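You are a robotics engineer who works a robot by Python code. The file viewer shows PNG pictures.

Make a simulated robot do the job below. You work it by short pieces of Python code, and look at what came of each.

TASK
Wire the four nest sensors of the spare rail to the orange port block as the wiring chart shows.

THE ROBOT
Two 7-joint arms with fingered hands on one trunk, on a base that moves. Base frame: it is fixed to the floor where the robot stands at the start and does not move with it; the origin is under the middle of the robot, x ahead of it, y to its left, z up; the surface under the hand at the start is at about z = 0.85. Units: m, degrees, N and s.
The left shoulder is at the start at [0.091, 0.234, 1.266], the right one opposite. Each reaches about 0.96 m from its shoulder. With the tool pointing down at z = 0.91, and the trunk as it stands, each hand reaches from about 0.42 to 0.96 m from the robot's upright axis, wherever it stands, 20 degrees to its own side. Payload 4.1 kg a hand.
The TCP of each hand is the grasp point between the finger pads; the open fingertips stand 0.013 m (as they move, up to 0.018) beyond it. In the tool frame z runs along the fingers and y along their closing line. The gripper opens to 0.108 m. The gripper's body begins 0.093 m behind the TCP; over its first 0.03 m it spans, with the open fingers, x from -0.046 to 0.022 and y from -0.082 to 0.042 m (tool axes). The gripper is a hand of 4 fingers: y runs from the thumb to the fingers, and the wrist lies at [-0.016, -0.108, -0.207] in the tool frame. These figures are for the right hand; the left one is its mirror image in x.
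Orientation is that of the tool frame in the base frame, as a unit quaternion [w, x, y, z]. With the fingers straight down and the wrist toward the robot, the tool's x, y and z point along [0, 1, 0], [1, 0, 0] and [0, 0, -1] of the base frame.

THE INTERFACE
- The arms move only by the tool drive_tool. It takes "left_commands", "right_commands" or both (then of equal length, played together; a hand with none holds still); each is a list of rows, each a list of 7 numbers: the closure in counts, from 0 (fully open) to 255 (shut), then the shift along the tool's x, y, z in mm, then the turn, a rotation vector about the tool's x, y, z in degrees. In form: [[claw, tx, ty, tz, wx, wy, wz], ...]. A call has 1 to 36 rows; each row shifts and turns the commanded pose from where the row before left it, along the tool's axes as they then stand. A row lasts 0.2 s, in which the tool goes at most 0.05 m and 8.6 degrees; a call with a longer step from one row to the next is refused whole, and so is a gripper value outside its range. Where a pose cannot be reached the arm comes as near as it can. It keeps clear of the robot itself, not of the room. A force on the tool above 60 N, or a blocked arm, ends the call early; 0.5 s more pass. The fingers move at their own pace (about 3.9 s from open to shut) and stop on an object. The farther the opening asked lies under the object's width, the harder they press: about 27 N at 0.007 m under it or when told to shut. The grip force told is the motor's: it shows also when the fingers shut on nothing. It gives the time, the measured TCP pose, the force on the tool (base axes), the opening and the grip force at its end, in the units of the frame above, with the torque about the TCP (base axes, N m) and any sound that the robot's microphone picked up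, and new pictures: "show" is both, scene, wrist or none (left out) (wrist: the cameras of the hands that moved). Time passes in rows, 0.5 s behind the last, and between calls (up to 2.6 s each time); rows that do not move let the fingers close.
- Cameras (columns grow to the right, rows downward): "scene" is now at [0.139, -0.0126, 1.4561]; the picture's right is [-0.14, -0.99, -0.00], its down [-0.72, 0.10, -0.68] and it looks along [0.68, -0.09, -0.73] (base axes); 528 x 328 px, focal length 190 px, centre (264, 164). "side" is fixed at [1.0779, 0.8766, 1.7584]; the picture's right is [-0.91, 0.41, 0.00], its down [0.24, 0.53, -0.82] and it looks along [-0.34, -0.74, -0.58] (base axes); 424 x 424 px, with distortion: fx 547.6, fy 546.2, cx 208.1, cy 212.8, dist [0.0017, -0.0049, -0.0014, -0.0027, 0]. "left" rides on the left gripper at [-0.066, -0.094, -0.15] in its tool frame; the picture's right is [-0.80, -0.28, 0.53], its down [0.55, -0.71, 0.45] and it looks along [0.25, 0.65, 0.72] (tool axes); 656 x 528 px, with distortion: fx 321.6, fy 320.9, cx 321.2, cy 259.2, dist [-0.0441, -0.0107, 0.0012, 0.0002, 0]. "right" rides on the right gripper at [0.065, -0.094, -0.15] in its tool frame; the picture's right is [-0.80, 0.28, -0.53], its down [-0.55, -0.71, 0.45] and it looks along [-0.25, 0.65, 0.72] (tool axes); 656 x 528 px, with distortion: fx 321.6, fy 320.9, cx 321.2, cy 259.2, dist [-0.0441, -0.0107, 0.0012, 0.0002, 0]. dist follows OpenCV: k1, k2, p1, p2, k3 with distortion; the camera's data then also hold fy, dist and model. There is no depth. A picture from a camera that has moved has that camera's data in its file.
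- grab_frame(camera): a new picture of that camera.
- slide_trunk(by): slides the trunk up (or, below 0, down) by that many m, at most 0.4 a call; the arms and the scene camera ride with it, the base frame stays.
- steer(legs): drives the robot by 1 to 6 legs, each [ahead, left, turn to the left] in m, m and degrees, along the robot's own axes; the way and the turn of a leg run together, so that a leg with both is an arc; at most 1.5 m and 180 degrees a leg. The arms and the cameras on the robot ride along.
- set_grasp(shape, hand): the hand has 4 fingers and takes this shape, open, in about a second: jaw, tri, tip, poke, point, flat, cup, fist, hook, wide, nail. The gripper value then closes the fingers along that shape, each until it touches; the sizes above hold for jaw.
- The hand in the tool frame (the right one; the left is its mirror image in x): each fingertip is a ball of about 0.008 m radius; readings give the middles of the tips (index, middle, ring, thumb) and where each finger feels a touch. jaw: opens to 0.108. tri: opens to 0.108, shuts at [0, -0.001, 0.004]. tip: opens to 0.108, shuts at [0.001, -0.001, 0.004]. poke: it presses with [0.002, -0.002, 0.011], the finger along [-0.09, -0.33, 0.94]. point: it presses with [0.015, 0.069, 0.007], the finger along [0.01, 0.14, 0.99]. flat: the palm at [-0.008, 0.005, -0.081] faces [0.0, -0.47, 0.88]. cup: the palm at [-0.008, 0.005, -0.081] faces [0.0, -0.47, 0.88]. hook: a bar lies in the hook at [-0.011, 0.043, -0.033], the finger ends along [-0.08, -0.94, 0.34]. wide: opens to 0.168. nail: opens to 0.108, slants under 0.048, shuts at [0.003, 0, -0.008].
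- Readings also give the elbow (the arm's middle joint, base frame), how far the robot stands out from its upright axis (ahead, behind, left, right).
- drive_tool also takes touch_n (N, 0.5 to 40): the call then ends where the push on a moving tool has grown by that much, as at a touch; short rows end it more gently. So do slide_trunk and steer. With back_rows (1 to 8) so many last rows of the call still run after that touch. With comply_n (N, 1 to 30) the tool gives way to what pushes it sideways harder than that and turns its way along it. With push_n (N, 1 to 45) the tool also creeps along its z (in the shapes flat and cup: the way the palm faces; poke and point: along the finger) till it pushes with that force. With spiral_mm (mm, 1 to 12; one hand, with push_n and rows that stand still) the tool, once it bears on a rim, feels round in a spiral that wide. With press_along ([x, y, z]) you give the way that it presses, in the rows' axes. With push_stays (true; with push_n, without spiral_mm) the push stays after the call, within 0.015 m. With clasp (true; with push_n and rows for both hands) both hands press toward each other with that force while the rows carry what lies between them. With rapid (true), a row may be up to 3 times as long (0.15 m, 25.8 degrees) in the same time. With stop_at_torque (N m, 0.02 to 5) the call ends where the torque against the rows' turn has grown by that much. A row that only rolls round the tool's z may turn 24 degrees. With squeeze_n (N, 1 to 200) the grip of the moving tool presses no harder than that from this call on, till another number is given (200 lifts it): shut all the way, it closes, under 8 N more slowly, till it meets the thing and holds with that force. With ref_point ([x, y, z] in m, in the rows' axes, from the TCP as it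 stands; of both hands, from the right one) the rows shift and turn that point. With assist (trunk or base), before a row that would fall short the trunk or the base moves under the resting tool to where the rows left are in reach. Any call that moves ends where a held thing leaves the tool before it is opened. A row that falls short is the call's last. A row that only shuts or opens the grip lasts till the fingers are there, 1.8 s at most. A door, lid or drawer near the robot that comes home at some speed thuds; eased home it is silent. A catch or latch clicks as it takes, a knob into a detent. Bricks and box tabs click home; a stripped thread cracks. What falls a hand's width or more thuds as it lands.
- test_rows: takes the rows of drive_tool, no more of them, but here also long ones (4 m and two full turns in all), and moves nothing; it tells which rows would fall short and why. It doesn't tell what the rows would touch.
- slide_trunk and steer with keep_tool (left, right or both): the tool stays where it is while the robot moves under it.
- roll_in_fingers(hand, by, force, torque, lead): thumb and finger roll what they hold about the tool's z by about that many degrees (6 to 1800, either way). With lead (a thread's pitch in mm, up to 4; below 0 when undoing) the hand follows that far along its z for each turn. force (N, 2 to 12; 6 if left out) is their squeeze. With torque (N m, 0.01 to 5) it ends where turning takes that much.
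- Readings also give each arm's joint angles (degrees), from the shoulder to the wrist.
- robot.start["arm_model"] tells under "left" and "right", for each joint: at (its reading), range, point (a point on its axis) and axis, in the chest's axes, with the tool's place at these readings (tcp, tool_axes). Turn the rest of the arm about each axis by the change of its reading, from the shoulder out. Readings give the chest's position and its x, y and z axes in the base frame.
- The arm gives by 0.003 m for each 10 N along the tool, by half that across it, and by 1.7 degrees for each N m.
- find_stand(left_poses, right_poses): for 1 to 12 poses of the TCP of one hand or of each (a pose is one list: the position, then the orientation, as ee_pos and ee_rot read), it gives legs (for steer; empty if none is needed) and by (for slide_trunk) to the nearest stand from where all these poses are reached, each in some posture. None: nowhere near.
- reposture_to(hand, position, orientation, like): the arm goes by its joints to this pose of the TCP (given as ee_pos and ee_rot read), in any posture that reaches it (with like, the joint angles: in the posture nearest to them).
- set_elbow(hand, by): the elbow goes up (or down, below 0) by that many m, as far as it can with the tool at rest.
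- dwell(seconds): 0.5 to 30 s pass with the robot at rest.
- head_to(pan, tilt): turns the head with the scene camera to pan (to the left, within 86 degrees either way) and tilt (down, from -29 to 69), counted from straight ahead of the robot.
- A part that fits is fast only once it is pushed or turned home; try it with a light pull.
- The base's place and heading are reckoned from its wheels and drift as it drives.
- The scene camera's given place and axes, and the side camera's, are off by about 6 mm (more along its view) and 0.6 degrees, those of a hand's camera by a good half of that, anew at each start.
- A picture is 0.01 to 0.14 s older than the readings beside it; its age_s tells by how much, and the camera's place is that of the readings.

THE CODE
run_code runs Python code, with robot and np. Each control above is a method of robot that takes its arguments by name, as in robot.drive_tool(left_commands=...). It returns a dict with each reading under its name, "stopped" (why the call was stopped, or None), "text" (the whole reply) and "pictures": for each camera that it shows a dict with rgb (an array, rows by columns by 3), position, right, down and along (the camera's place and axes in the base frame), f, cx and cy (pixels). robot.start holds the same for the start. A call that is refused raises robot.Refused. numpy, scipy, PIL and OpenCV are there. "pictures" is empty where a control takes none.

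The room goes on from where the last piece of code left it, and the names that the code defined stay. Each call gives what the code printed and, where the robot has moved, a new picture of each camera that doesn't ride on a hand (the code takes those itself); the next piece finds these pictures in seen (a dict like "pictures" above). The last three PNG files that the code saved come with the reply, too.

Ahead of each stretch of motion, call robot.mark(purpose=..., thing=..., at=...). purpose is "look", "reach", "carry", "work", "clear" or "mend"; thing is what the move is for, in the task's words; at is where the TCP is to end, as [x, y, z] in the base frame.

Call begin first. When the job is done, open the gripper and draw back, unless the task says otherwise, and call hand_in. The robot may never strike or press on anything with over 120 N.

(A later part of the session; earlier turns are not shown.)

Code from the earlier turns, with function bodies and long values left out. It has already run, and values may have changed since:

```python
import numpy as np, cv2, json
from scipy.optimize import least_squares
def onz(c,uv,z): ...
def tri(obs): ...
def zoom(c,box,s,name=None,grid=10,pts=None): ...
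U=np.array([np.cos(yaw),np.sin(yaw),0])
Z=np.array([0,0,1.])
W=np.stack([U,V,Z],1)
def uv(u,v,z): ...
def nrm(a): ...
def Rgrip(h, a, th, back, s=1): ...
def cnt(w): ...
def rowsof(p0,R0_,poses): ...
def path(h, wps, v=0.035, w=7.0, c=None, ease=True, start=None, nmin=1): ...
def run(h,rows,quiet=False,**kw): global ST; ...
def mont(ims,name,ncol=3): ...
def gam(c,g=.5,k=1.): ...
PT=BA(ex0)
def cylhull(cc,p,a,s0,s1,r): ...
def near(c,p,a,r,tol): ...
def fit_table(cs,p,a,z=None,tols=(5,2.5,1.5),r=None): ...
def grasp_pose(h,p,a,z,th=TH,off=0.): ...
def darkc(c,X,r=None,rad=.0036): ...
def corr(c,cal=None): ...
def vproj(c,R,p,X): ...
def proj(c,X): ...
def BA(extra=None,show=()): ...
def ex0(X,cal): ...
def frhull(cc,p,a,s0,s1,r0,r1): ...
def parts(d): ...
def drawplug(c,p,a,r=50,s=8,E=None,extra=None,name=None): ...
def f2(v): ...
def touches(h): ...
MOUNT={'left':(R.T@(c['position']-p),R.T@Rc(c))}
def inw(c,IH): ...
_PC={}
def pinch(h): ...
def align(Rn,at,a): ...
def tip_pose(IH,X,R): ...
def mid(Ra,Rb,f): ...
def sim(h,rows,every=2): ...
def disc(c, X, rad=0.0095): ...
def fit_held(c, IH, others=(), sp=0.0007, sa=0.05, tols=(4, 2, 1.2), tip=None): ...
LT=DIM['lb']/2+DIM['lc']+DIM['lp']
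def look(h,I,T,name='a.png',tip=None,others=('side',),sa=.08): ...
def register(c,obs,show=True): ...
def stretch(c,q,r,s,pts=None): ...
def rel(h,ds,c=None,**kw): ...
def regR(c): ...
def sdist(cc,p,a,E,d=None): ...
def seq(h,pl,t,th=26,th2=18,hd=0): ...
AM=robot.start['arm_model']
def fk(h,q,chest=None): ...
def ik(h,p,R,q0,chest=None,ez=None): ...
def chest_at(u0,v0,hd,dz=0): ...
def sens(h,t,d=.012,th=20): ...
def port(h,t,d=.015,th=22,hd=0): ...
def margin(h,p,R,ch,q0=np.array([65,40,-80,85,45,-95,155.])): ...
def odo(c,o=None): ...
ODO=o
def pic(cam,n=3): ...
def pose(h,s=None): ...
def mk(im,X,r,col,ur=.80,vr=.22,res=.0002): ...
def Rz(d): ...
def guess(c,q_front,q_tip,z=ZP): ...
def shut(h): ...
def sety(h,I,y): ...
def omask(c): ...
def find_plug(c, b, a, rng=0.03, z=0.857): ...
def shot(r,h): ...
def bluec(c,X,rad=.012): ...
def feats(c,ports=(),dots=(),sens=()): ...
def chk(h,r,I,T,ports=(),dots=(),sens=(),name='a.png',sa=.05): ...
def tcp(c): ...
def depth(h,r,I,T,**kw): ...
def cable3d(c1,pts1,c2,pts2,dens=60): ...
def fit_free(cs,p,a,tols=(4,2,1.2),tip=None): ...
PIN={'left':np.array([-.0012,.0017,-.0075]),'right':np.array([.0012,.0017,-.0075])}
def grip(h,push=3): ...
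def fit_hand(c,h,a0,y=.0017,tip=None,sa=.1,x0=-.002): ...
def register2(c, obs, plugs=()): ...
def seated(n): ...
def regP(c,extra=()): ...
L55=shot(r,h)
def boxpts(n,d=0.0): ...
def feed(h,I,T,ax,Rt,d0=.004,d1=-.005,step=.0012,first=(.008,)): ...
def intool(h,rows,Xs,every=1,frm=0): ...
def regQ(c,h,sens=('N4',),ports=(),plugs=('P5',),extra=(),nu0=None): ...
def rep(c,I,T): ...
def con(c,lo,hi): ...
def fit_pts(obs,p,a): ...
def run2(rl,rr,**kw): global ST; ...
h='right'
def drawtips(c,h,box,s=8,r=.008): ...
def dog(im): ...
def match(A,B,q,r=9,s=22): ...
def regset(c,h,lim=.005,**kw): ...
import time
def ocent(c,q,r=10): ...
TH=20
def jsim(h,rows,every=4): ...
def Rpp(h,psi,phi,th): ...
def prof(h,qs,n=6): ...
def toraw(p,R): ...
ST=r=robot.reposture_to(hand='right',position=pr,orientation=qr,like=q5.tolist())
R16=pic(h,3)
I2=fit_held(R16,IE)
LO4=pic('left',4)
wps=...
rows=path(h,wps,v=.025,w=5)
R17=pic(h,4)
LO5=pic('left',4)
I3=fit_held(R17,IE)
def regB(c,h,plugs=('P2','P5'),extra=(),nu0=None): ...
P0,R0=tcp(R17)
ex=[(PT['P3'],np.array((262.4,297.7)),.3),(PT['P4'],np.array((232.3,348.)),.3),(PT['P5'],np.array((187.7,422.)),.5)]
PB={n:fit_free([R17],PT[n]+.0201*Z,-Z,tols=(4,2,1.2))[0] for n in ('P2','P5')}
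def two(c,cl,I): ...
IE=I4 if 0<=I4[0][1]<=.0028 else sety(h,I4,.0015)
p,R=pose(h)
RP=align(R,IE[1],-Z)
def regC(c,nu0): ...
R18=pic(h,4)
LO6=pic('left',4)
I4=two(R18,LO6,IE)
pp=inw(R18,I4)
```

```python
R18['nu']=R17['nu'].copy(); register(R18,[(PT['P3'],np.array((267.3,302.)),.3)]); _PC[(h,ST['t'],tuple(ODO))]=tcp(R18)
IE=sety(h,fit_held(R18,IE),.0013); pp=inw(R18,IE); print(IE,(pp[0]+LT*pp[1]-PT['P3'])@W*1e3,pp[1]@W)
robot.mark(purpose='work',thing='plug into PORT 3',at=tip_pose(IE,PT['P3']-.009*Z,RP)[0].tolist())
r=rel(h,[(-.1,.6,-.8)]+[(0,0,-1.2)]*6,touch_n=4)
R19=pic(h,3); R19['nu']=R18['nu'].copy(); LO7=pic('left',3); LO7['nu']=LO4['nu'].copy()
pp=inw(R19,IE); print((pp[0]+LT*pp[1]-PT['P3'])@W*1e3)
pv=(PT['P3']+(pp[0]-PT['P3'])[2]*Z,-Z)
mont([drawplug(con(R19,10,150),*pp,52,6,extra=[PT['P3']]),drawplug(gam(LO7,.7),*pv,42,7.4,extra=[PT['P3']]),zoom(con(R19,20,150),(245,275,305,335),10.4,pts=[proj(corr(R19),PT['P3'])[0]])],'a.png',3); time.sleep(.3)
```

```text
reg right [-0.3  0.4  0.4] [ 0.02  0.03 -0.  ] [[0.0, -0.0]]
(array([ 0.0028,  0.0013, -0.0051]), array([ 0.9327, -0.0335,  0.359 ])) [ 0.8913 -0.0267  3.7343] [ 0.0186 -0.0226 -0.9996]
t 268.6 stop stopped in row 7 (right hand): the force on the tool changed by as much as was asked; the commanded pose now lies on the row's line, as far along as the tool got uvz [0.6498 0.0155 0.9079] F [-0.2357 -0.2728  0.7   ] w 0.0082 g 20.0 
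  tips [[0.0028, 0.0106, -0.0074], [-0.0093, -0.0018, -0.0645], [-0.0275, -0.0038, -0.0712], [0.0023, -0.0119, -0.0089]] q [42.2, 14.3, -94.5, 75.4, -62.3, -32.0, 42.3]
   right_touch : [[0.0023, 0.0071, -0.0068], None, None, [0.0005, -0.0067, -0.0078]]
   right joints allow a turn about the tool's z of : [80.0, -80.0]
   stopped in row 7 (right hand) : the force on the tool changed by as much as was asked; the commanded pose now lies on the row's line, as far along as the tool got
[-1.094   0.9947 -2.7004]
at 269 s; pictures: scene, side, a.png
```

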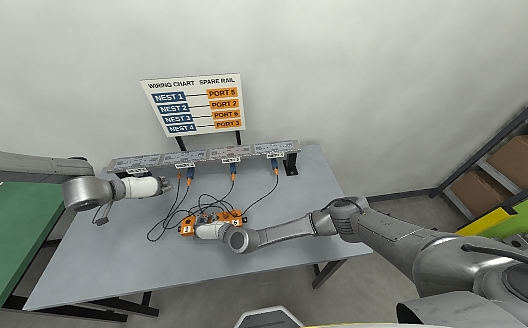

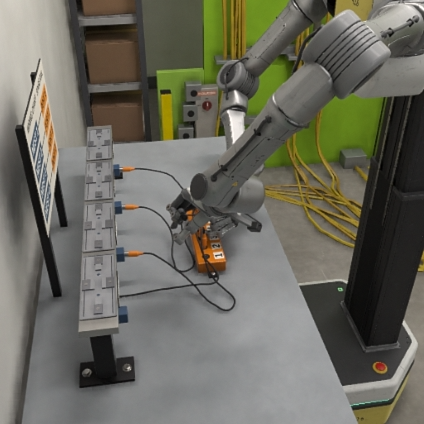

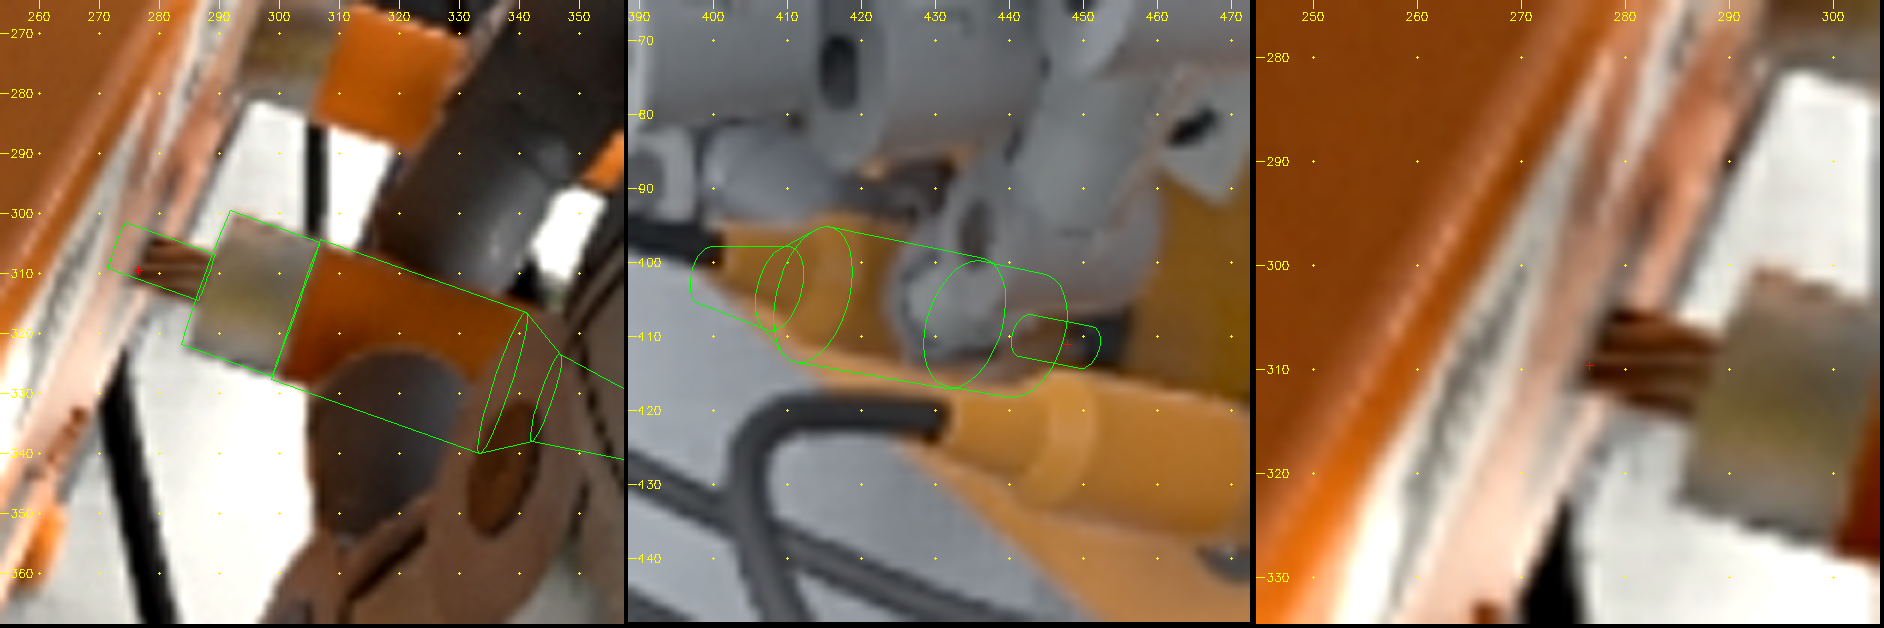

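```python
r=rel(h,[(.45,-.2,-1.2),(.45,-.2,-1.2)]+[(0,0,-1.2)]*8,touch_n=18,squeeze_n=21)
R20=pic(h,3); R20['nu']=R18['nu'].copy(); LO8=pic('left',3); LO8['nu']=LO4['nu'].copy()
pv=(PT['P3']+.0199*Z,-Z); ims=[drawplug(con(R20,10,150),*pv,52,5,extra=[PT['P3']]),drawplug(gam(LO8,.7),*pv,42,6,extra=[PT['P3']])]
if 'snap' in r['text']:
    F=abs(r['right_force'][2]); d=(F+5.5)/2.5/3
    robot.mark(purpose='work',thing='light pull on the plug in PORT 3',at=(pose(h)[0]+.004*Z).tolist())
    r=rel(h,[(0,0,d)]*3+[(0,0,0)]*2); print(np.array(r['right_mean force'])@W)
    R21=pic(h,3); R21['nu']=R18['nu'].copy(); LO9=pic('left',4); LO9['nu']=LO4['nu'].copy()
    ims+=[drawplug(con(R21,10,150),*pv,52,5,extra=[PT['P3']]),drawplug(gam(LO9,.7),*pv,42,6,extra=[PT['P3']])]
mont(ims,'a.png',4); time.sleep(.3)
```

```text
t 271.1 stop None uvz [0.6517 0.0166 0.9003] F [-1.831  -0.5072 10.2   ] w 0.0093 g 20.9 
  tips [[0.0028, 0.0106, -0.0074], [-0.0093, -0.0018, -0.0645], [-0.0275, -0.0038, -0.0712], [0.0016, -0.012, -0.0096]] q [41.8, 13.8, -94.1, 73.2, -65.4, -31.0, 45.3]
   right_touch : [[0.002, 0.0075, -0.0073], None, None, [0.0008, -0.0075, -0.0083]]
   right joints allow a turn about the tool's z of : [80.0, -80.0]
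   heard : snap
t 272.6 stop None uvz [0.6528 0.0149 0.9023] F [-0.6479 -0.2832 -2.5   ] w 0.0085 g 20.5 
  tips [[0.0028, 0.0106, -0.0074], [-0.0093, -0.0018, -0.0645], [-0.0275, -0.0038, -0.0712], [0.0019, -0.0121, -0.0088]] q [41.8, 14.0, -94.1, 73.9, -64.3, -31.2, 44.1]
   left_mean force : [-0.31, -0.19, -0.04]
   right_mean force : [-0.45, 0.18, -1.51]
   right_touch : [[0.0019, 0.0065, -0.0071], None, None, [0.0008, -0.0065, -0.0082]]
   right joints allow a turn about the tool's z of : [80.0, -80.0]
[-0.4817  0.0533 -1.51  ]
at 273 s; pictures: scene, side
```

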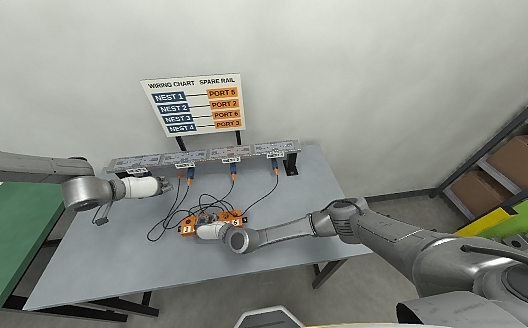

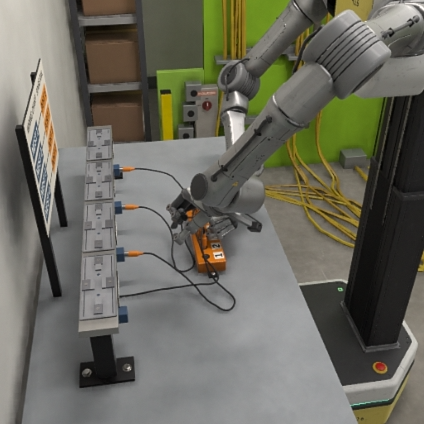

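View /workdir/runs/start0/a.png

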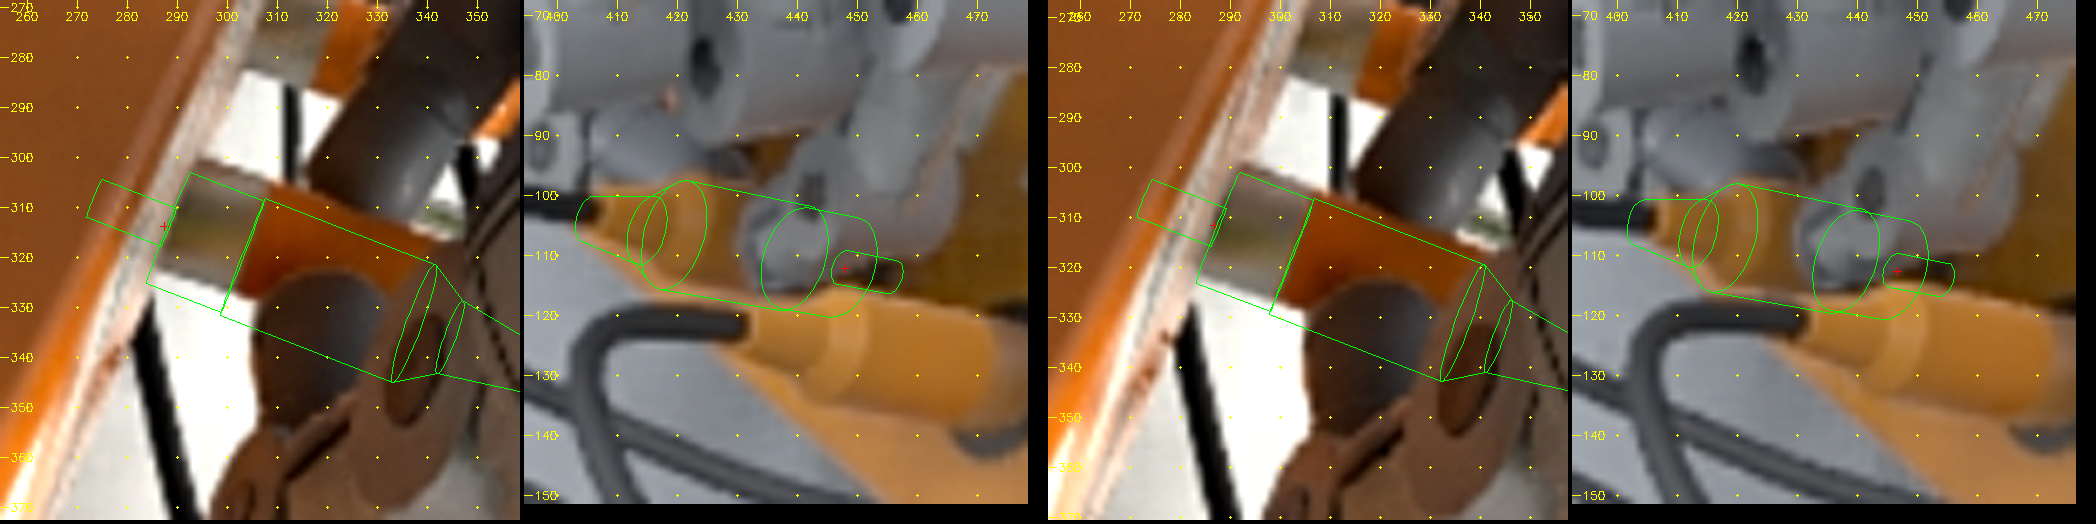

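```python
qa=ocent(LO9,(420,416),14); Xa=onz(corr(LO9),qa,.8574); print(qa,Xa@W)
qb=ocent(R17,(250.5,351),7); print(tri([(corr(LO9),qa),(corr(R17),np.array((250.5,351.)))])[0]@W)
qc=ocent(L55,(203,150),10); print(tri([(corr(LO9),qa),(corr(L55),qc)]), onz(corr(L55),qc,.8574)@W)
bA,aA=fit_table([LO9,L55],Xa+.004*U,nrm(uv(1,.05,0)),.8574,tols=(4,2.5,1.2)); print(bA@W,aA@W)
bA1,aA1=fit_table([LO9],Xa+.004*U,nrm(uv(1,.05,0)),.8574,tols=(4,2.5,1.2)); print(bA1@W,aA1@W)
edge=[uv(.864,v,z) for v in np.arange(-.3,.4,.05) for z in (.975,.985,1.005)]
mont([drawplug(gam(LO9,.7),bA,aA,25,12),drawplug(gam(L55,.7),bA,aA,25,12),drawplug(gam(R17,.7),bA,aA,25,12)],'e.png',3)
mont([zoom(gam(R16,.7),(200,180,420,528),2.6,grid=1000,pts=proj(corr(R16),np.array(edge))),zoom(gam(L55,.7),(20,0,520,260),2.2,grid=1000,pts=proj(corr(L55),np.array(edge)))],'f.png',2)
```

```text
[420.1976 417.4466] [0.9179 0.1741 0.8574]
[0.9205 0.1726 0.8581]
(array([ 0.929 , -0.0758,  0.8607]), [array([-1. ,  0.6]), array([0.2, 0.9])]) [0.92   0.1852 0.8574]
[0.9197 0.1754 0.8589] [0.9915 0.1303 0.    ]
[0.9198 0.1742 0.8574] [0.9935 0.1142 0.    ]
at 273 s; pictures: e.png
```

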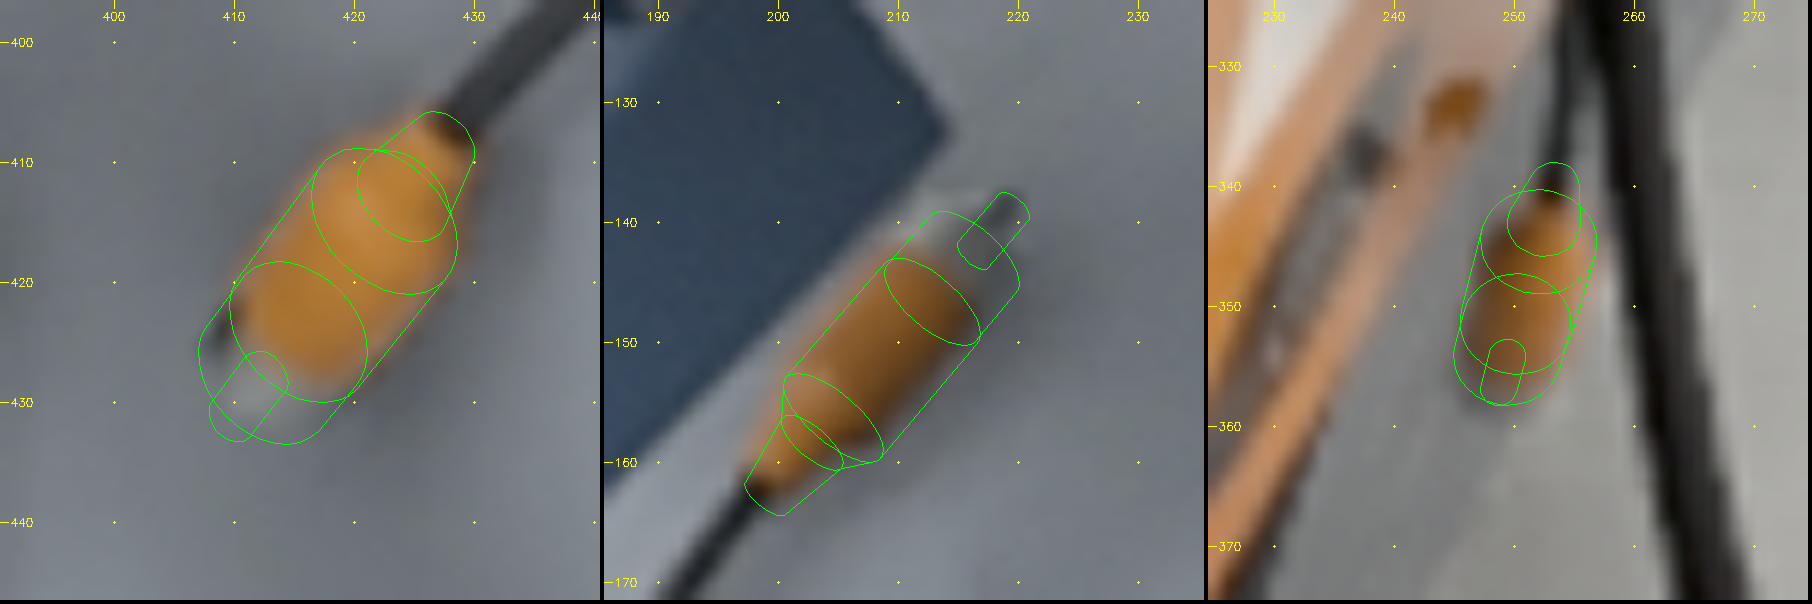

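View /workdir/runs/start0/f.png

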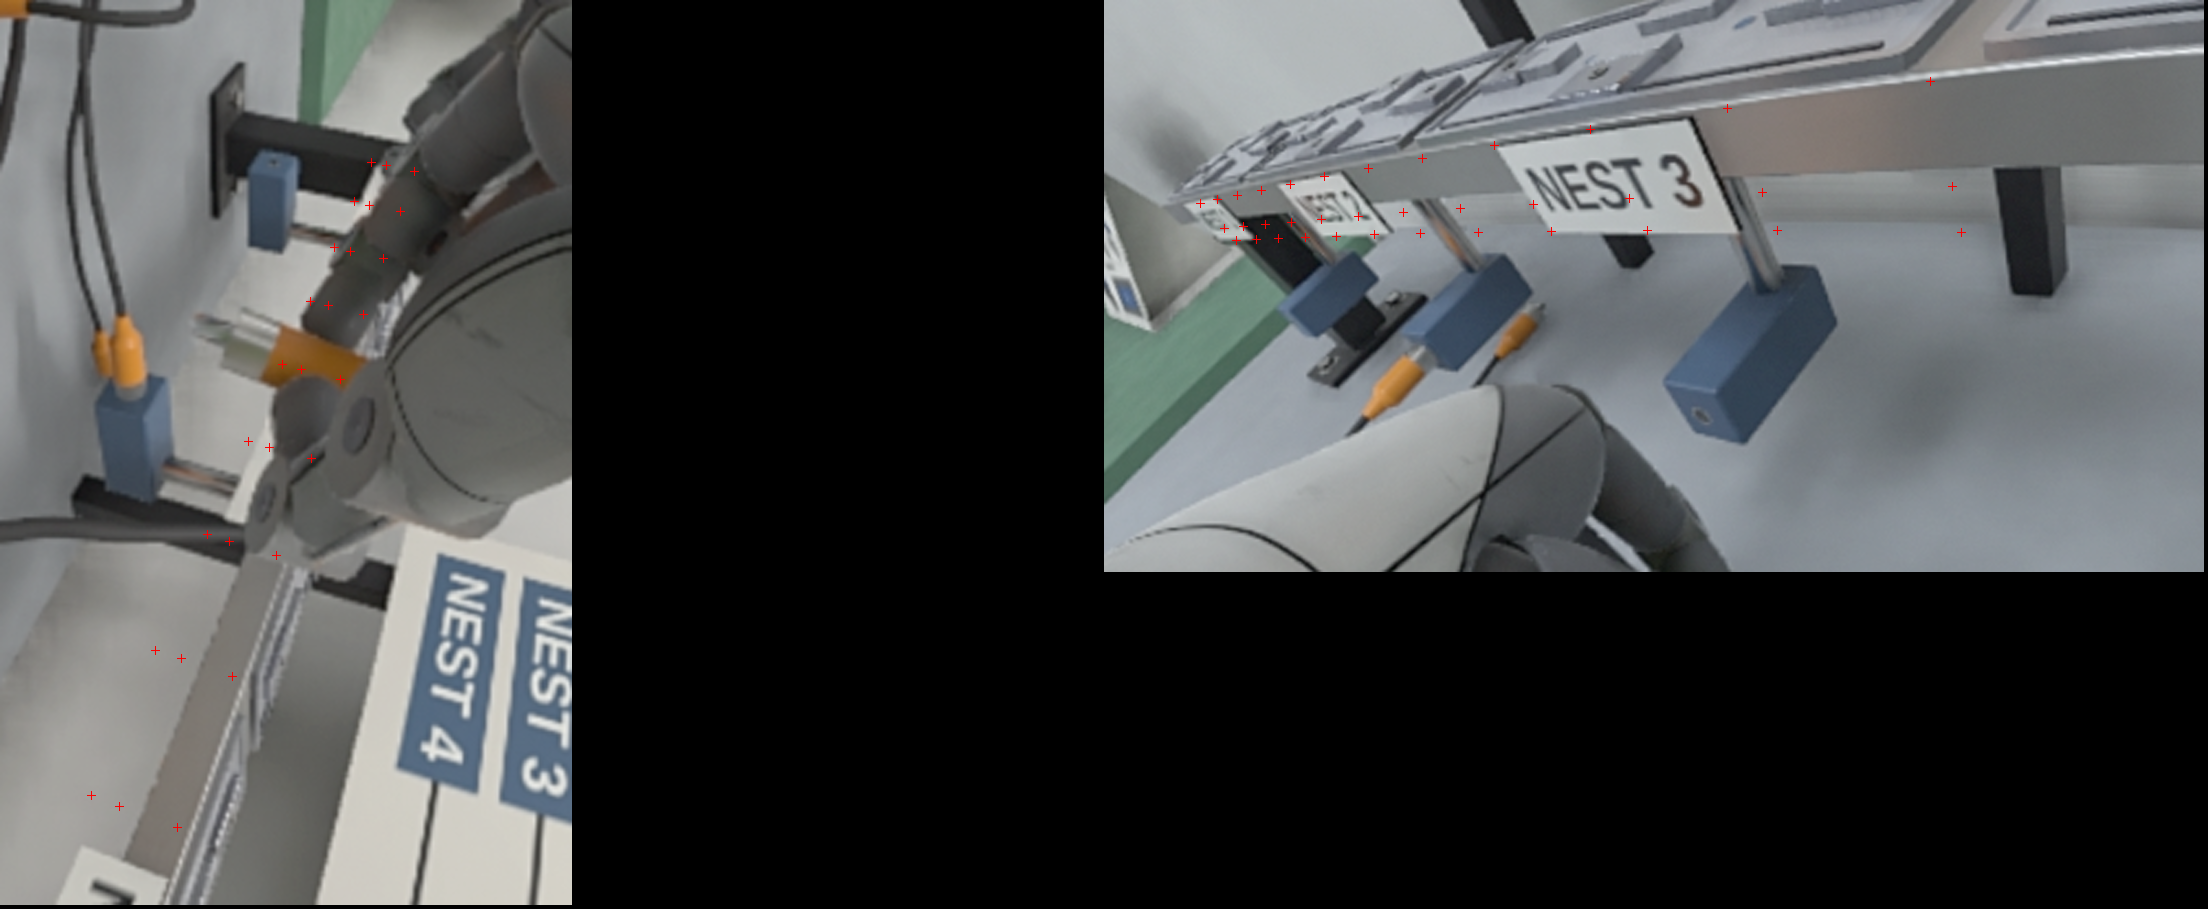

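```python
bA,aA=uv(.9198,.1745,.8574),nrm(uv(.993,.118,0))
def Rrev(a,th): return Rgrip('left',-a,-th,Z)
HS=[((-.002,.02,-.008),.008),((0,-.02,-.009),.008),((-.003,.03,-.02),.009),((-.005,.04,-.04),.011),((-.007,.03,-.082),.014),((.015,.035,-.035),.012),((.033,.033,-.04),.012),((.036,.025,-.085),.014),((0,-.047,-.02),.012),((0,-.04,-.048),.015),((.012,-.025,-.085),.028),((.016,-.02,-.112),.032),((.016,-.05,-.13),.034),((.016,-.075,-.145),.037),((.016,-.108,-.207),.05),((-.066,-.094,-.152),.018),((-.04,-.09,-.155),.012)]
BX={'rail':((.864,-.45,.99),(.95,.45,1.03)),'l1':((.860,.249,.975),(.865,.339,1.006)),'l2':((.860,.05,.975),(.865,.14,1.006)),'n1':((.845,.282,.908),(.91,.306,.932)),'n2':((.795,.083,.908),(.91,.107,.932)),'p1':((.888,.288,.93),(.90,.30,.99)),'p2':((.888,.089,.93),(.90,.101,.99)),'foot':((.875,.365,.85),(.915,.405,.99))}
def clear(p,R):
    out={}
    for n,(lo,hi) in BX.items():
        out[n]=min((np.linalg.norm(np.maximum(0,np.maximum(np.array(lo)-(p+R@c)@W,(p+R@c)@W-np.array(hi))))-r_,i) for i,(c,r_) in enumerate(HS))
    return {n:(round(d*1e3),i) for n,(d,i) in out.items() if d<.035}
for th in (48,52,55,58):
    Ra=Rrev(aA,th); pa=bA-.002*aA+.001*Z-Ra@PIN['left']; print(th,clear(pa,Ra),(pa+Ra@MOUNT['left'][0])@W)
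    Rn=Rrev(U,th); pn=PT['N1']-.018*U-Rn@PIN['left']; print('   N1',clear(pn,Rn))
TH=54; Ra=Rrev(aA,TH); pa=bA-.002*aA+.001*Z-Ra@PIN['left']; Rn=Rrev(U,TH); pn=PT['N1']-.018*U-Rn@PIN['left']
p,R=pose('left')
wl=[(pa+uv(-.13,-.01,.085),mid(R,Ra,.8)),(pa+uv(-.065,-.006,.035),Ra,.022),(pa+uv(-.03,-.003,.022),Ra,.015)]
rl=path('left',wl,v=.028,w=6,c=cnt(.026))
full=path('left',wl+[(pa+.012*Z,Ra),(pa,Ra),(pa+uv(-.12,0,.04),Ra),(pn-.03*U,Rn),(pn,Rn)],v=.035,w=6); sim('left',full,3); jsim('left',full,2); print(AM['left']['range'])
p,R=pose('right'); Ro=Rpp('right',48,62,20)
wr=[(p+uv(-.04,-.008,.008),R,.016),(uv(.60,0,.985),mid(R,Ro,.25)),(uv(.70,.05,1.10),Ro)]
rr=path('right',wr,v=.028,w=6,c=cnt(.023)); sim('right',rr,2); jsim('right',rr,3)
cam=wr[-1][0]+Ro@MOUNT['right'][0]; Rcam=Ro@MOUNT['right'][1]
for X in (PT['N1'],bA): d=Rcam.T@(X-cam); print(321+321*d[0]/d[2],259+321*d[1]/d[2],np.linalg.norm(d))
```

```text
48 {'rail': (14, 12), 'l1': (7, 13), 'l2': (28, 11), 'n1': (22, 13), 'n2': (18, 4), 'p2': (32, 7)} [0.7581 0.2496 0.9064]
   N1 {'rail': (34, 6), 'l1': (24, 6), 'n1': (13, 0)}
52 {'rail': (23, 12), 'l1': (16, 13), 'l2': (30, 7), 'n1': (23, 13), 'n2': (19, 4), 'p2': (32, 7)} [0.7551 0.2492 0.8958]
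   N1 {'l1': (28, 6), 'n1': (13, 0)}
55 {'rail': (29, 12), 'l1': (22, 13), 'l2': (30, 7), 'n1': (24, 13), 'n2': (20, 4), 'p2': (32, 7)} [0.7534 0.249  0.8877]
   N1 {'l1': (30, 6), 'n1': (13, 0)}
58 {'l1': (29, 13), 'l2': (31, 7), 'n1': (26, 13), 'n2': (21, 4), 'p2': (33, 7)} [0.7521 0.2489 0.8796]
   N1 {'l1': (33, 6), 'n1': (13, 0)}
0 tcp [0.742 0.161 1.003] cam [0.589 0.251 1.067] wrist [0.609 0.267 1.164]
3 tcp [0.803 0.167 0.933] cam [0.636 0.243 0.975] wrist [0.641 0.26  1.074]
6 tcp [0.853 0.17  0.895] cam [0.683 0.243 0.931] wrist [0.685 0.259 1.03 ]
9 tcp [0.9   0.174 0.875] cam [0.729 0.247 0.911] wrist [0.73  0.263 1.01 ]
12 tcp [0.868 0.177 0.874] cam [0.698 0.249 0.909] wrist [0.699 0.265 1.008]
15 tcp [0.804 0.21  0.901] cam [0.636 0.288 0.936] wrist [0.637 0.304 1.036]
18 tcp [0.816 0.295 0.917] cam [0.656 0.387 0.952] wrist [0.658 0.403 1.051]
19 tcp [0.832 0.296 0.917] cam [0.672 0.388 0.952] wrist [0.674 0.404 1.051]
every row is in reach
0 [  85.   68. -132.   89. -118.  -26.  153.] 0.0 [0.4725 0.3429 1.4578]
2 [  74.   61. -129.   77. -106.  -32.  140.] 0.0 [0.4924 0.3255 1.3941]
4 [  67.   56. -119.   66. -112.  -31.  144.] 0.0 [0.496  0.3132 1.3454]
6 [  62.   51. -112.   55. -122.  -30.  153.] 0.0 [0.5017 0.2923 1.3065]
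8 [  60.   46. -106.   45. -134.  -31.  163.] 0.0 [0.5083 0.2692 1.2803]
10 [  62.   30. -147.   20. -102.  -46.  172.] 0.04 [0.533  0.1883 1.2426]
12 [  68.   39. -145.   43.  -94.  -45.  153.] 0.0 [0.5386 0.2289 1.2968]
14 [  71.   48. -144.   61.  -90.  -47.  139.] 0.0 [0.5266 0.2714 1.3396]
16 [  70.   52. -143.   55. -102.  -51.  148.] 0.0 [0.5111 0.2943 1.3439]
18 [  66.   53. -137.   43. -117.  -56.  161.] 0.0 [0.4975 0.305  1.3252]
19 [  65.   51. -136.   38. -119.  -56.  165.] 0.0 [0.5013 0.296  1.314 ]
[[-66.0, 170.0], [-23.0, 147.0], [-147.0, 147.0], [2.0, 144.0], [-164.0, 164.0], [-115.0, 115.0], [-172.0, 172.0]]
0 tcp [0.645 0.013 0.904] cam [ 0.508 -0.117  0.894] wrist [ 0.489 -0.139  0.99 ]
2 tcp [0.618 0.007 0.912] cam [ 0.481 -0.123  0.902] wrist [ 0.462 -0.145  0.998]
4 tcp [0.605 0.003 0.953] cam [ 0.479 -0.138  0.955] wrist [ 0.467 -0.158  1.053]
6 tcp [0.612 0.006 0.998] cam [ 0.504 -0.147  1.018] wrist [ 0.502 -0.163  1.117]
8 tcp [0.644 0.022 1.035] cam [ 0.561 -0.143  1.075] wrist [ 0.57  -0.152  1.174]
10 tcp [0.676 0.038 1.072] cam [ 0.621 -0.133  1.129] wrist [ 0.642 -0.134  1.227]
12 tcp [0.7  0.05 1.1 ] cam [ 0.668 -0.123  1.168] wrist [ 0.696 -0.116  1.265]
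every row is in reach
0 [ 41.  14. -94.  74. -64. -32.  44.] 0.0 [ 0.4561 -0.4444  1.1172]
3 [ 39.  17. -93.  86. -54. -33.  29.] 0.0 [ 0.4436 -0.4706  1.111 ]
6 [ 50.  23. -95. 102. -24. -31.  10.] 0.0 [ 0.5028 -0.4931  1.1768]
9 [ 67.  25. -93. 103.  23. -19. -17.] 0.0 [ 0.5644 -0.4731  1.2759]
12 [ 86.  23. -92.  94. 105. -19. -79.] 0.0 [ 0.597  -0.4187  1.395 ]
261.75894568435405 387.20272201997886 0.5159944195087127
158.40230822513706 474.5752824023583 0.4983205998666393
at 273 s; pictures: scene, side
```

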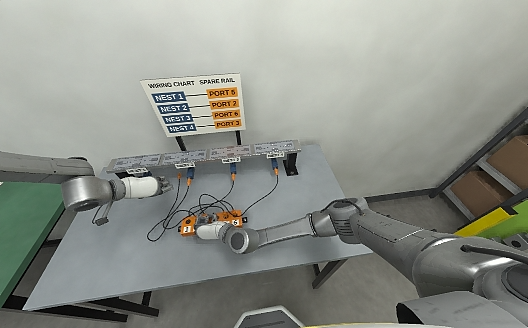

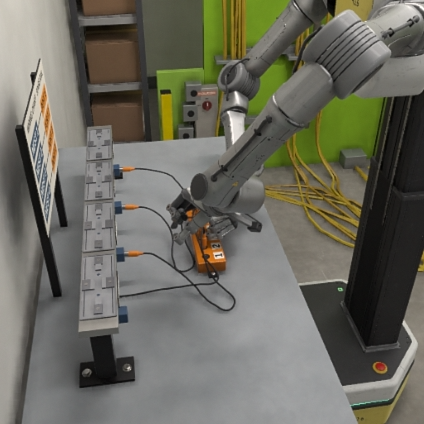

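```python
for dz in (0,.08):
    for nm,(pq,Rq) in (('fetch',(pa,Ra)),('N1',(pn,Rn))):
        for ez in (1.15,1.2,1.25,1.3,1.35):
            q,e,el=ik('left',pq+dz*Z,Rq,np.array([60,46,-120,45,-110,-35,150.]),ez=ez); print(dz,nm,ez,np.round(q),round(e,1),np.round(el@W-[0,0,dz],3))
q0=np.array(ST['right_joint angles']); rg=np.array(AM['right']['range'])
def obsv(q,dz=.08):
    P,Rr,pts=fk('right',q); P=P-dz*Z; cam=P+Rr@MOUNT['right'][0]; Rcam=Rr@MOUNT['right'][1]; o=[]
    for X in (PT['N1'],bA): d=Rcam.T@(X-cam); o+=[321+321*d[0]/d[2],259+321*d[1]/d[2],np.linalg.norm(d)]
    return P@W,cam@W,np.array(o),Rr
def f(q):
    P,cam,o,Rr=obsv(q); m=lambda x:max(0,x)
    return np.r_[(q-q0)/40,o[2]*12,m(o[0]-255)/5,m(o[1]-450)/5,m(80-o[1])/5,m(o[4]-490)/5,m(40-o[3])/5,m(.66-cam[0])/.01,m(P[1]-.07)/.003,m(P[0]-.77)/.003,m(1.075-P[2])/.003,m(q[5]+20)/3]
s=least_squares(f,q0+[20,0,0,0,30,0,0],bounds=(rg[:,0]+10,rg[:,1]-10)); print(np.round(s.x),obsv(s.x)[:3]); qO=s.x
Ro=obsv(qO)[3]; print((Ro.T@W).T)
```

```text
0 fetch 1.15 [  61.   29. -147.   16. -101.  -45.  172.] 8.4 [0.528 0.181 1.229]
0 fetch 1.2 [  61.   29. -147.   16. -101.  -45.  172.] 8.4 [0.528 0.181 1.229]
0 fetch 1.25 [  61.   29. -147.   16. -101.  -45.  172.] 8.4 [0.528 0.181 1.229]
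0 fetch 1.3 [  61.   29. -147.   17. -101.  -45.  172.] 8.4 [0.528 0.181 1.229]
0 fetch 1.35 [  61.   29. -147.   17. -101.  -45.  172.] 8.4 [0.528 0.181 1.229]
0 N1 1.15 [  57.   57. -105.   42. -150.  -47.  172.] 0.3 [0.47  0.327 1.305]
0 N1 1.2 [  57.   57. -105.   42. -150.  -47.  172.] 0.2 [0.47  0.327 1.305]
0 N1 1.25 [  57.   57. -105.   42. -150.  -47.  172.] 0.1 [0.47  0.327 1.305]
0 N1 1.3 [  57.   57. -105.   42. -150.  -47.  172.] 0.0 [0.47  0.327 1.305]
0 N1 1.35 [  66.   49. -142.   37. -114.  -58.  164.] 0.1 [0.507 0.29  1.314]
0.08 fetch 1.15 [  67.   45. -113.   42. -135.  -32.  172.] 0.3 [0.531 0.255 1.237]
0.08 fetch 1.2 [  67.   45. -113.   42. -135.  -32.  172.] 0.2 [0.531 0.254 1.237]
0.08 fetch 1.25 [  67.   45. -113.   42. -135.  -32.  172.] 0.1 [0.531 0.254 1.237]
0.08 fetch 1.3 [  67.   45. -113.   42. -135.  -32.  172.] 0.0 [0.532 0.254 1.237]
0.08 fetch 1.35 [  74.   38. -147.   39. -100.  -43.  165.] 0.0 [0.556 0.213 1.25 ]
0.08 N1 1.15 [  68.   66. -113.   57. -146.  -43.  172.] 0.4 [0.462 0.354 1.304]
0.08 N1 1.2 [  68.   66. -113.   57. -146.  -43.  172.] 0.3 [0.462 0.354 1.305]
0.08 N1 1.25 [  68.   66. -113.   57. -146.  -43.  172.] 0.2 [0.462 0.354 1.305]
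0.08 N1 1.3 [  68.   66. -113.   57. -146.  -43.  172.] 0.1 [0.462 0.353 1.305]
0.08 N1 1.35 [  68.   66. -113.   57. -146.  -43.  172.] 0.1 [0.462 0.353 1.305]
[ 58.   9. -85.  70. -72. -43.  31.] (array([0.7702, 0.0704, 1.0747]), array([ 0.6596, -0.0441,  0.9737]), array([225.1424,  79.5456,   0.3889,  39.8138,  96.7948,   0.3592]))
[[ 0.3048 -0.1275  0.9438]
 [-0.0294  0.9893  0.1431]
 [-0.9519 -0.0715  0.2979]]
at 273 s; pictures: none, as the robot has not moved
```

```python
DZ=.08
for nm,(pq,Rq) in (('fetch',(pa,Ra)),('N1',(pn,Rn)),('pre',(pa+uv(-.13,-.01,.085),Ra))):
    for ez in (1.1,1.15,1.2,1.25,1.3):
        q,e,el=ik('left',pq+DZ*Z,Rq,np.array([50,40,-70,45,0,25,20.]),ez=ez+DZ); print(nm,ez,np.round(q),round(e,1),np.round(el@W-[0,0,DZ],3))
def f(q):
    P,cam,o,Rr=obsv(q,DZ); m=lambda x:max(0,x); wz=P[2]+(Rr@np.array([-.016,-.108,-.207]))[2]
    return np.r_[(q-q0)/40,o[2]*12,m(o[0]-255)/5,m(o[1]-450)/5,m(80-o[1])/5,m(o[4]-490)/5,m(40-o[3])/5,m(.64-cam[0])/.01,m(P[1]-.06)/.003,m(P[0]-.76)/.003,m(1.06-P[2])/.003,m(q[5]+20)/3,m(1.14-wz)/.003]
s=least_squares(f,q0+[20,0,0,0,30,0,0],bounds=(rg[:,0]+10,rg[:,1]-10)); print(np.round(s.x),obsv(s.x,DZ)[:3]); qO=s.x
Ro=obsv(qO)[3]; print((Ro.T@W).T)
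```

```text
fetch 1.1 [ 37.  41. -51.  44. -30.  27.  15.] 0.0 [0.439 0.272 1.101]
fetch 1.15 [ 45.  48. -79.  56.  20.  18. -14.] 0.0 [0.456 0.298 1.149]
fetch 1.2 [ 56.  51. -98.  64.  62.  19. -43.] 0.0 [0.485 0.299 1.199]
fetch 1.25 [  69.   47. -125.   66.   90.   31.  -53.] 0.0 [0.528 0.264 1.249]
fetch 1.3 [  73.   44. -135.   65.   97.   37.  -52.] 0.4 [0.542 0.245 1.26 ]
N1 1.1 [ 22.  50. -20.  53. -57.  51.  25.] 0.0 [0.351 0.342 1.101]
N1 1.15 [ 27.  60. -46.  58. -27.  40.  14.] 0.0 [0.356 0.373 1.151]
N1 1.2 [ 35.  67. -69.  65.   1.  34.  -2.] 0.0 [0.371 0.389 1.199]
N1 1.25 [ 48.  70. -93.  72.  31.  33. -21.] 0.0 [0.397 0.39  1.25 ]
N1 1.3 [  65.   69. -121.   76.   59.   38.  -38.] 0.0 [0.439 0.371 1.299]
pre 1.1 [ 16.  53. -26.  84. -80.  27.  62.] 0.0 [0.311 0.36  1.101]
pre 1.15 [ 22.  62. -44.  86. -59.  15.  52.] 0.0 [0.328 0.386 1.151]
pre 1.2 [ 28.  68. -60.  96.  -3.  -0.   2.] 0.0 [0.34  0.398 1.188]
pre 1.25 [ 28.  68. -60.  97.  -0.  -1.  -1.] 0.1 [0.34  0.398 1.188]
pre 1.3 [ 28.  68. -61.  97.   0.  -1.  -1.] 0.2 [0.34  0.399 1.188]
[ 67.  20. -87.  87. -45. -27.  42.] (array([0.7604, 0.0604, 1.0954]), array([ 0.6385, -0.0763,  1.0509]), array([168.5986, 192.9449,   0.4432,  39.8477, 277.8477,   0.4236]))
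[[-0.2362 -0.3378  0.9111]
 [ 0.0459  0.9327  0.3577]
 [-0.9706  0.1262 -0.2048]]
at 273 s; pictures: none, as the robot has not moved
```

```python
ppre=pa+uv(-.125,-.005,.10)
sol={}
for nm,(pq,Rq) in (('fetch',(pa,Ra)),('N1',(pn,Rn)),('pre',(ppre,Ra))):
    for ez in (1.15,1.2,1.25,1.3,1.35):
        q,e,el=ik('left',pq,Rq,np.array([55,50,-100,60,60,25,-40.]),ez=ez); pts=fk('left',q)[2]; print(nm,ez,np.round(q),round(e,1),np.round(el@W,3),np.round(pts[5]@W,3),np.round(pts[6]@W,3)); sol[nm,ez]=q
qL=np.array(ST['left_joint angles']); print(qL,np.round(fk('left',qL)[2]@W,3))
for ez in (1.3,1.35):
    for f_ in np.linspace(0,1,7):
        q=qL+(sol['pre',ez]-qL)*f_; P,Rr,pts=fk('left',q); print(np.round(q),np.round(P@W,3),np.round(Rr[:,2]@W,2),np.round((P+Rr@MOUNT['left'][0])@W,3),clear(P,Rr))
```

```text
fetch 1.15 [ 42.  29. -67.  19.   1.  37.  -8.] 0.1 [0.471 0.192 1.157] [0.755 0.266 0.99 ] [0.794 0.237 0.964]
fetch 1.2 [  49.   36. -102.   37.   51.   32.  -28.] 0.0 [0.487 0.229 1.2  ] [0.755 0.266 0.99 ] [0.794 0.237 0.964]
fetch 1.25 [  62.   30. -145.   41.   98.   45.  -38.] 0.0 [0.53  0.19  1.239] [0.755 0.266 0.99 ] [0.794 0.237 0.964]
fetch 1.3 [  62.   30. -147.   41.  100.   45.  -38.] 0.2 [0.532 0.187 1.24 ] [0.755 0.266 0.99 ] [0.794 0.237 0.964]
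fetch 1.35 [  62.   30. -147.   41.  100.   45.  -38.] 0.3 [0.532 0.187 1.24 ] [0.755 0.265 0.99 ] [0.794 0.237 0.964]
N1 1.15 [ 26.  48. -40.  42. -32.  47.   6.] 0.2 [0.374 0.323 1.175] [0.675 0.404 1.051] [0.71  0.371 1.026]
N1 1.2 [ 30.  53. -57.  46. -11.  42.  -2.] 0.0 [0.38  0.341 1.201] [0.675 0.404 1.051] [0.71  0.371 1.026]
N1 1.25 [ 40.  59. -85.  55.  23.  38. -19.] 0.0 [0.403 0.357 1.251] [0.675 0.404 1.051] [0.71  0.371 1.026]
N1 1.3 [  54.   60. -115.   61.   56.   43.  -36.] 0.0 [0.445 0.348 1.3  ] [0.675 0.404 1.051] [0.71  0.371 1.026]
N1 1.35 [  67.   52. -147.   63.   84.   56.  -44.] 0.0 [0.502 0.302 1.331] [0.675 0.404 1.051] [0.71  0.371 1.026]
pre 1.15 [ 13.  49. -28.  98.  66. -25. -85.] 0.0 [0.301 0.339 1.151] [0.63  0.261 1.09 ] [0.669 0.232 1.064]
pre 1.2 [ 20.  58. -46.  97.  57. -11. -67.] 0.0 [0.325 0.37  1.202] [0.63  0.261 1.09 ] [0.669 0.232 1.064]
pre 1.25 [ 24.  61. -58.  92.  24.  -1. -31.] 0.1 [0.339 0.377 1.223] [0.63  0.261 1.09 ] [0.669 0.232 1.064]
pre 1.3 [ 24.  61. -58.  92.  24.  -1. -31.] 0.2 [0.339 0.377 1.223] [0.63  0.261 1.09 ] [0.669 0.232 1.064]
pre 1.35 [ 25.  61. -58.  92.  24.  -1. -31.] 0.3 [0.339 0.377 1.223] [0.63  0.261 1.09 ] [0.669 0.232 1.064]
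[  87.4   69.8 -132.4   93.1 -121.7  -23.4  156.2] [[ 0.192 -0.006  1.401]
 [ 0.214  0.061  1.421]
 [ 0.284  0.149  1.444]
 [ 0.464  0.348  1.474]
 [ 0.539  0.344  1.394]
 [ 0.601  0.263  1.184]
 [ 0.631  0.23   1.151]]
[  87.   70. -132.   93. -122.  -23.  156.] [0.729 0.154 1.02 ] [ 0.67 -0.   -0.74] [0.578 0.246 1.087] {}
[  77.   68. -120.   93.  -97.  -20.  125.] [0.761 0.111 1.018] [ 0.76  0.05 -0.64] [0.598 0.193 1.066] {}
[  66.   67. -108.   93.  -73.  -16.   94.] [0.784 0.092 1.013] [ 0.79  0.13 -0.6 ] [0.615 0.162 1.057] {}
[ 56.  65. -95.  93. -49. -12.  63.] [0.798 0.091 1.002] [ 0.77  0.17 -0.61] [0.628 0.155 1.053] {}
[ 45.  64. -83.  92. -25.  -8.  32.] [0.804 0.103 0.988] [ 0.75  0.16 -0.64] [0.637 0.17  1.043] {}
[ 35.  62. -70.  92.  -0.  -4.   1.] [0.805 0.129 0.971] [ 0.76  0.12 -0.64] [0.638 0.202 1.022] {'n2': (33, 0)}
[ 24.  61. -58.  92.  24.  -1. -31.] [0.799 0.172 0.955] [ 0.8   0.1  -0.59] [0.629 0.244 0.991] {}
[  87.   70. -132.   93. -122.  -23.  156.] [0.729 0.154 1.02 ] [ 0.67 -0.   -0.74] [0.578 0.246 1.087] {}
[  77.   68. -120.   93.  -97.  -20.  125.] [0.761 0.111 1.018] [ 0.76  0.05 -0.64] [0.598 0.193 1.066] {}
[  66.   67. -108.   93.  -73.  -16.   94.] [0.784 0.092 1.013] [ 0.79  0.13 -0.6 ] [0.615 0.162 1.058] {}
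[ 56.  65. -95.  93. -49. -12.  63.] [0.798 0.091 1.002] [ 0.77  0.17 -0.61] [0.628 0.155 1.053] {}
[ 45.  64. -83.  92. -24.  -8.  32.] [0.804 0.104 0.988] [ 0.75  0.16 -0.64] [0.637 0.17  1.043] {}
[ 35.  62. -71.  92.  -0.  -4.   1.] [0.805 0.13  0.971] [ 0.76  0.12 -0.64] [0.638 0.202 1.022] {'n2': (33, 0)}
[ 25.  61. -58.  92.  24.  -1. -31.] [0.799 0.172 0.955] [ 0.8   0.09 -0.59] [0.629 0.244 0.991] {}
at 273 s; pictures: none, as the robot has not moved
```

```python
def f(q):
    P,cam,o,Rr=obsv(q,0); m=lambda x:max(0,x)
    return np.r_[(q-q0)/50,o[2]*14,m(o[0]-250)/5,m(o[1]-450)/5,m(80-o[1])/5,m(70-o[0])/5,m(.68-cam[0])/.01,m(P[1]-.09)/.003,m(P[0]-.77)/.003,m(1.15-P[2])/.003,m(q[5]+18)/3,m(1.16-cam[2])/.003]
s=least_squares(f,q0+[30,0,0,0,30,0,0],bounds=(rg[:,0]+10,rg[:,1]-10)); print(np.round(s.x),obsv(s.x,0)[:3]); qO=s.x
Po,Ro=fk('right',qO)[:2]; print((Ro.T@W).T)
p,R=pose('right')
wr=[(p+uv(-.04,-.008,.006),R,.016),(uv(.60,0,.985),mid(R,Ro,.2)),(uv(.66,.03,1.09),mid(R,Ro,.6)),(Po,Ro)]
rr=path('right',wr,v=.03,w=6,c=cnt(.023)); sim('right',rr,2); jsim('right',rr,3)
ppre=pa+uv(-.105,-.005,.075)
for ez in (1.25,1.28,1.31):
    q,e,el=ik('left',ppre,Ra,np.array([60,55,-115,85,90,22,-70.]),ez=ez); print(ez,np.round(q),e); sol['pre',ez]=q
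for f_ in np.linspace(0,1,9):
    q=qL+(sol['pre',1.28]-qL)*f_; P,Rr,pts=fk('left',q); print(np.round(q),np.round(P@W,3),np.round(Rr[:,2]@W,2),np.round((P+Rr@MOUNT['left'][0])@W,3),clear(P,Rr))
```

```text
[ 71.  18. -86.  81. -58. -21.  39.] (array([0.7703, 0.0906, 1.222 ]), array([ 0.6795, -0.0624,  1.1595]), array([  69.8546,   79.8395,    0.4597, -178.3897,   86.5438,    0.4529]))
[[ 0.0785 -0.4313  0.8988]
 [-0.0702  0.8969  0.4366]
 [-0.9944 -0.0974  0.0401]]
0 tcp [0.645 0.013 0.904] cam [ 0.508 -0.117  0.893] wrist [ 0.488 -0.139  0.989]
2 tcp [0.616 0.007 0.912] cam [ 0.48  -0.123  0.901] wrist [ 0.46  -0.145  0.997]
4 tcp [0.604 0.002 0.96 ] cam [ 0.472 -0.131  0.942] wrist [ 0.448 -0.155  1.037]
6 tcp [0.616 0.008 1.012] cam [ 0.49  -0.13   0.985] wrist [ 0.46  -0.155  1.077]
8 tcp [0.644 0.022 1.061] cam [ 0.526 -0.121  1.023] wrist [ 0.49  -0.147  1.113]
10 tcp [0.674 0.038 1.107] cam [ 0.564 -0.108  1.061] wrist [ 0.524 -0.137  1.148]
12 tcp [0.709 0.057 1.149] cam [ 0.606 -0.092  1.096] wrist [ 0.562 -0.122  1.181]
14 tcp [0.744 0.076 1.191] cam [ 0.648 -0.075  1.132] wrist [ 0.6   -0.107  1.215]
16 tcp [0.77  0.091 1.222] cam [ 0.68  -0.062  1.159] wrist [ 0.63  -0.096  1.24 ]
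every row is in reach
0 [ 41.  14. -94.  74. -64. -32.  44.] 0.0 [ 0.4558 -0.4444  1.117 ]
3 [ 39.  17. -94.  85. -59. -36.  32.] 0.0 [ 0.4428 -0.468   1.1099]
6 [ 41.  20. -90.  96. -52. -36.  18.] 0.0 [ 0.4559 -0.4846  1.1247]
9 [ 46.  20. -85.  97. -48. -31.  12.] 0.0 [ 0.486  -0.4755  1.1518]
12 [ 52.  18. -79.  92. -43. -25.   7.] 0.0 [ 0.5145 -0.4525  1.1807]
15 [ 57.  15. -73.  85. -40. -16.   4.] 0.0 [ 0.5366 -0.4221  1.2089]
16 [ 58.  14. -72.  83. -39. -15.   3.] 0.0 [ 0.5395 -0.4162  1.2133]
1.25 [  42.   63.  -71.   88.  138.    0. -132.] 0.0811787894764745
1.28 [  42.   63.  -73.   90.  127.    3. -121.] 0.009292878784835767
1.31 [ 51.  64. -90.  92. 109.  14. -97.] 0.00027379364302903045
[  87.   70. -132.   93. -122.  -23.  156.] [0.729 0.154 1.02 ] [ 0.67 -0.   -0.74] [0.578 0.246 1.087] {}
[  82.   69. -125.   93.  -91.  -20.  122.] [0.779 0.133 1.039] [ 0.77  0.12 -0.63] [0.611 0.204 1.087] {}
[  76.   68. -118.   92.  -60.  -17.   87.] [0.816 0.136 1.047] [ 0.77  0.25 -0.59] [0.641 0.186 1.096] {}
[  71.   67. -110.   92.  -29.  -14.   52.] [0.839 0.15  1.041] [ 0.73  0.32 -0.61] [0.666 0.19  1.103] {'rail': (21, 0), 'l2': (33, 0)}
[  65.   66. -103.   91.    2.  -10.   18.] [0.849 0.163 1.022] [ 0.68  0.31 -0.66] [0.682 0.208 1.099] {'rail': (11, 0), 'l2': (13, 0)}
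[ 59.  66. -95.  91.  33.  -7. -17.] [0.849 0.171 0.996] [ 0.67  0.22 -0.71] [0.69  0.231 1.078] {'rail': (5, 6), 'l2': (11, 0)}
[ 54.  65. -88.  91.  65.  -4. -51.] [0.843 0.173 0.97 ] [ 0.7   0.12 -0.7 ] [0.686 0.249 1.042] {'rail': (12, 6), 'l1': (34, 8), 'l2': (11, 6)}
[ 48.  64. -81.  90.  96.  -1. -86.] [0.833 0.172 0.948] [ 0.75  0.07 -0.65] [0.671 0.253 1.   ] {'rail': (25, 6), 'l2': (21, 6), 'n2': (32, 3)}
[  42.   63.  -73.   90.  127.    3. -121.] [0.819 0.172 0.93 ] [ 0.8   0.1  -0.59] [0.649 0.244 0.965] {'n2': (17, 3)}
at 273 s; pictures: scene, side
```

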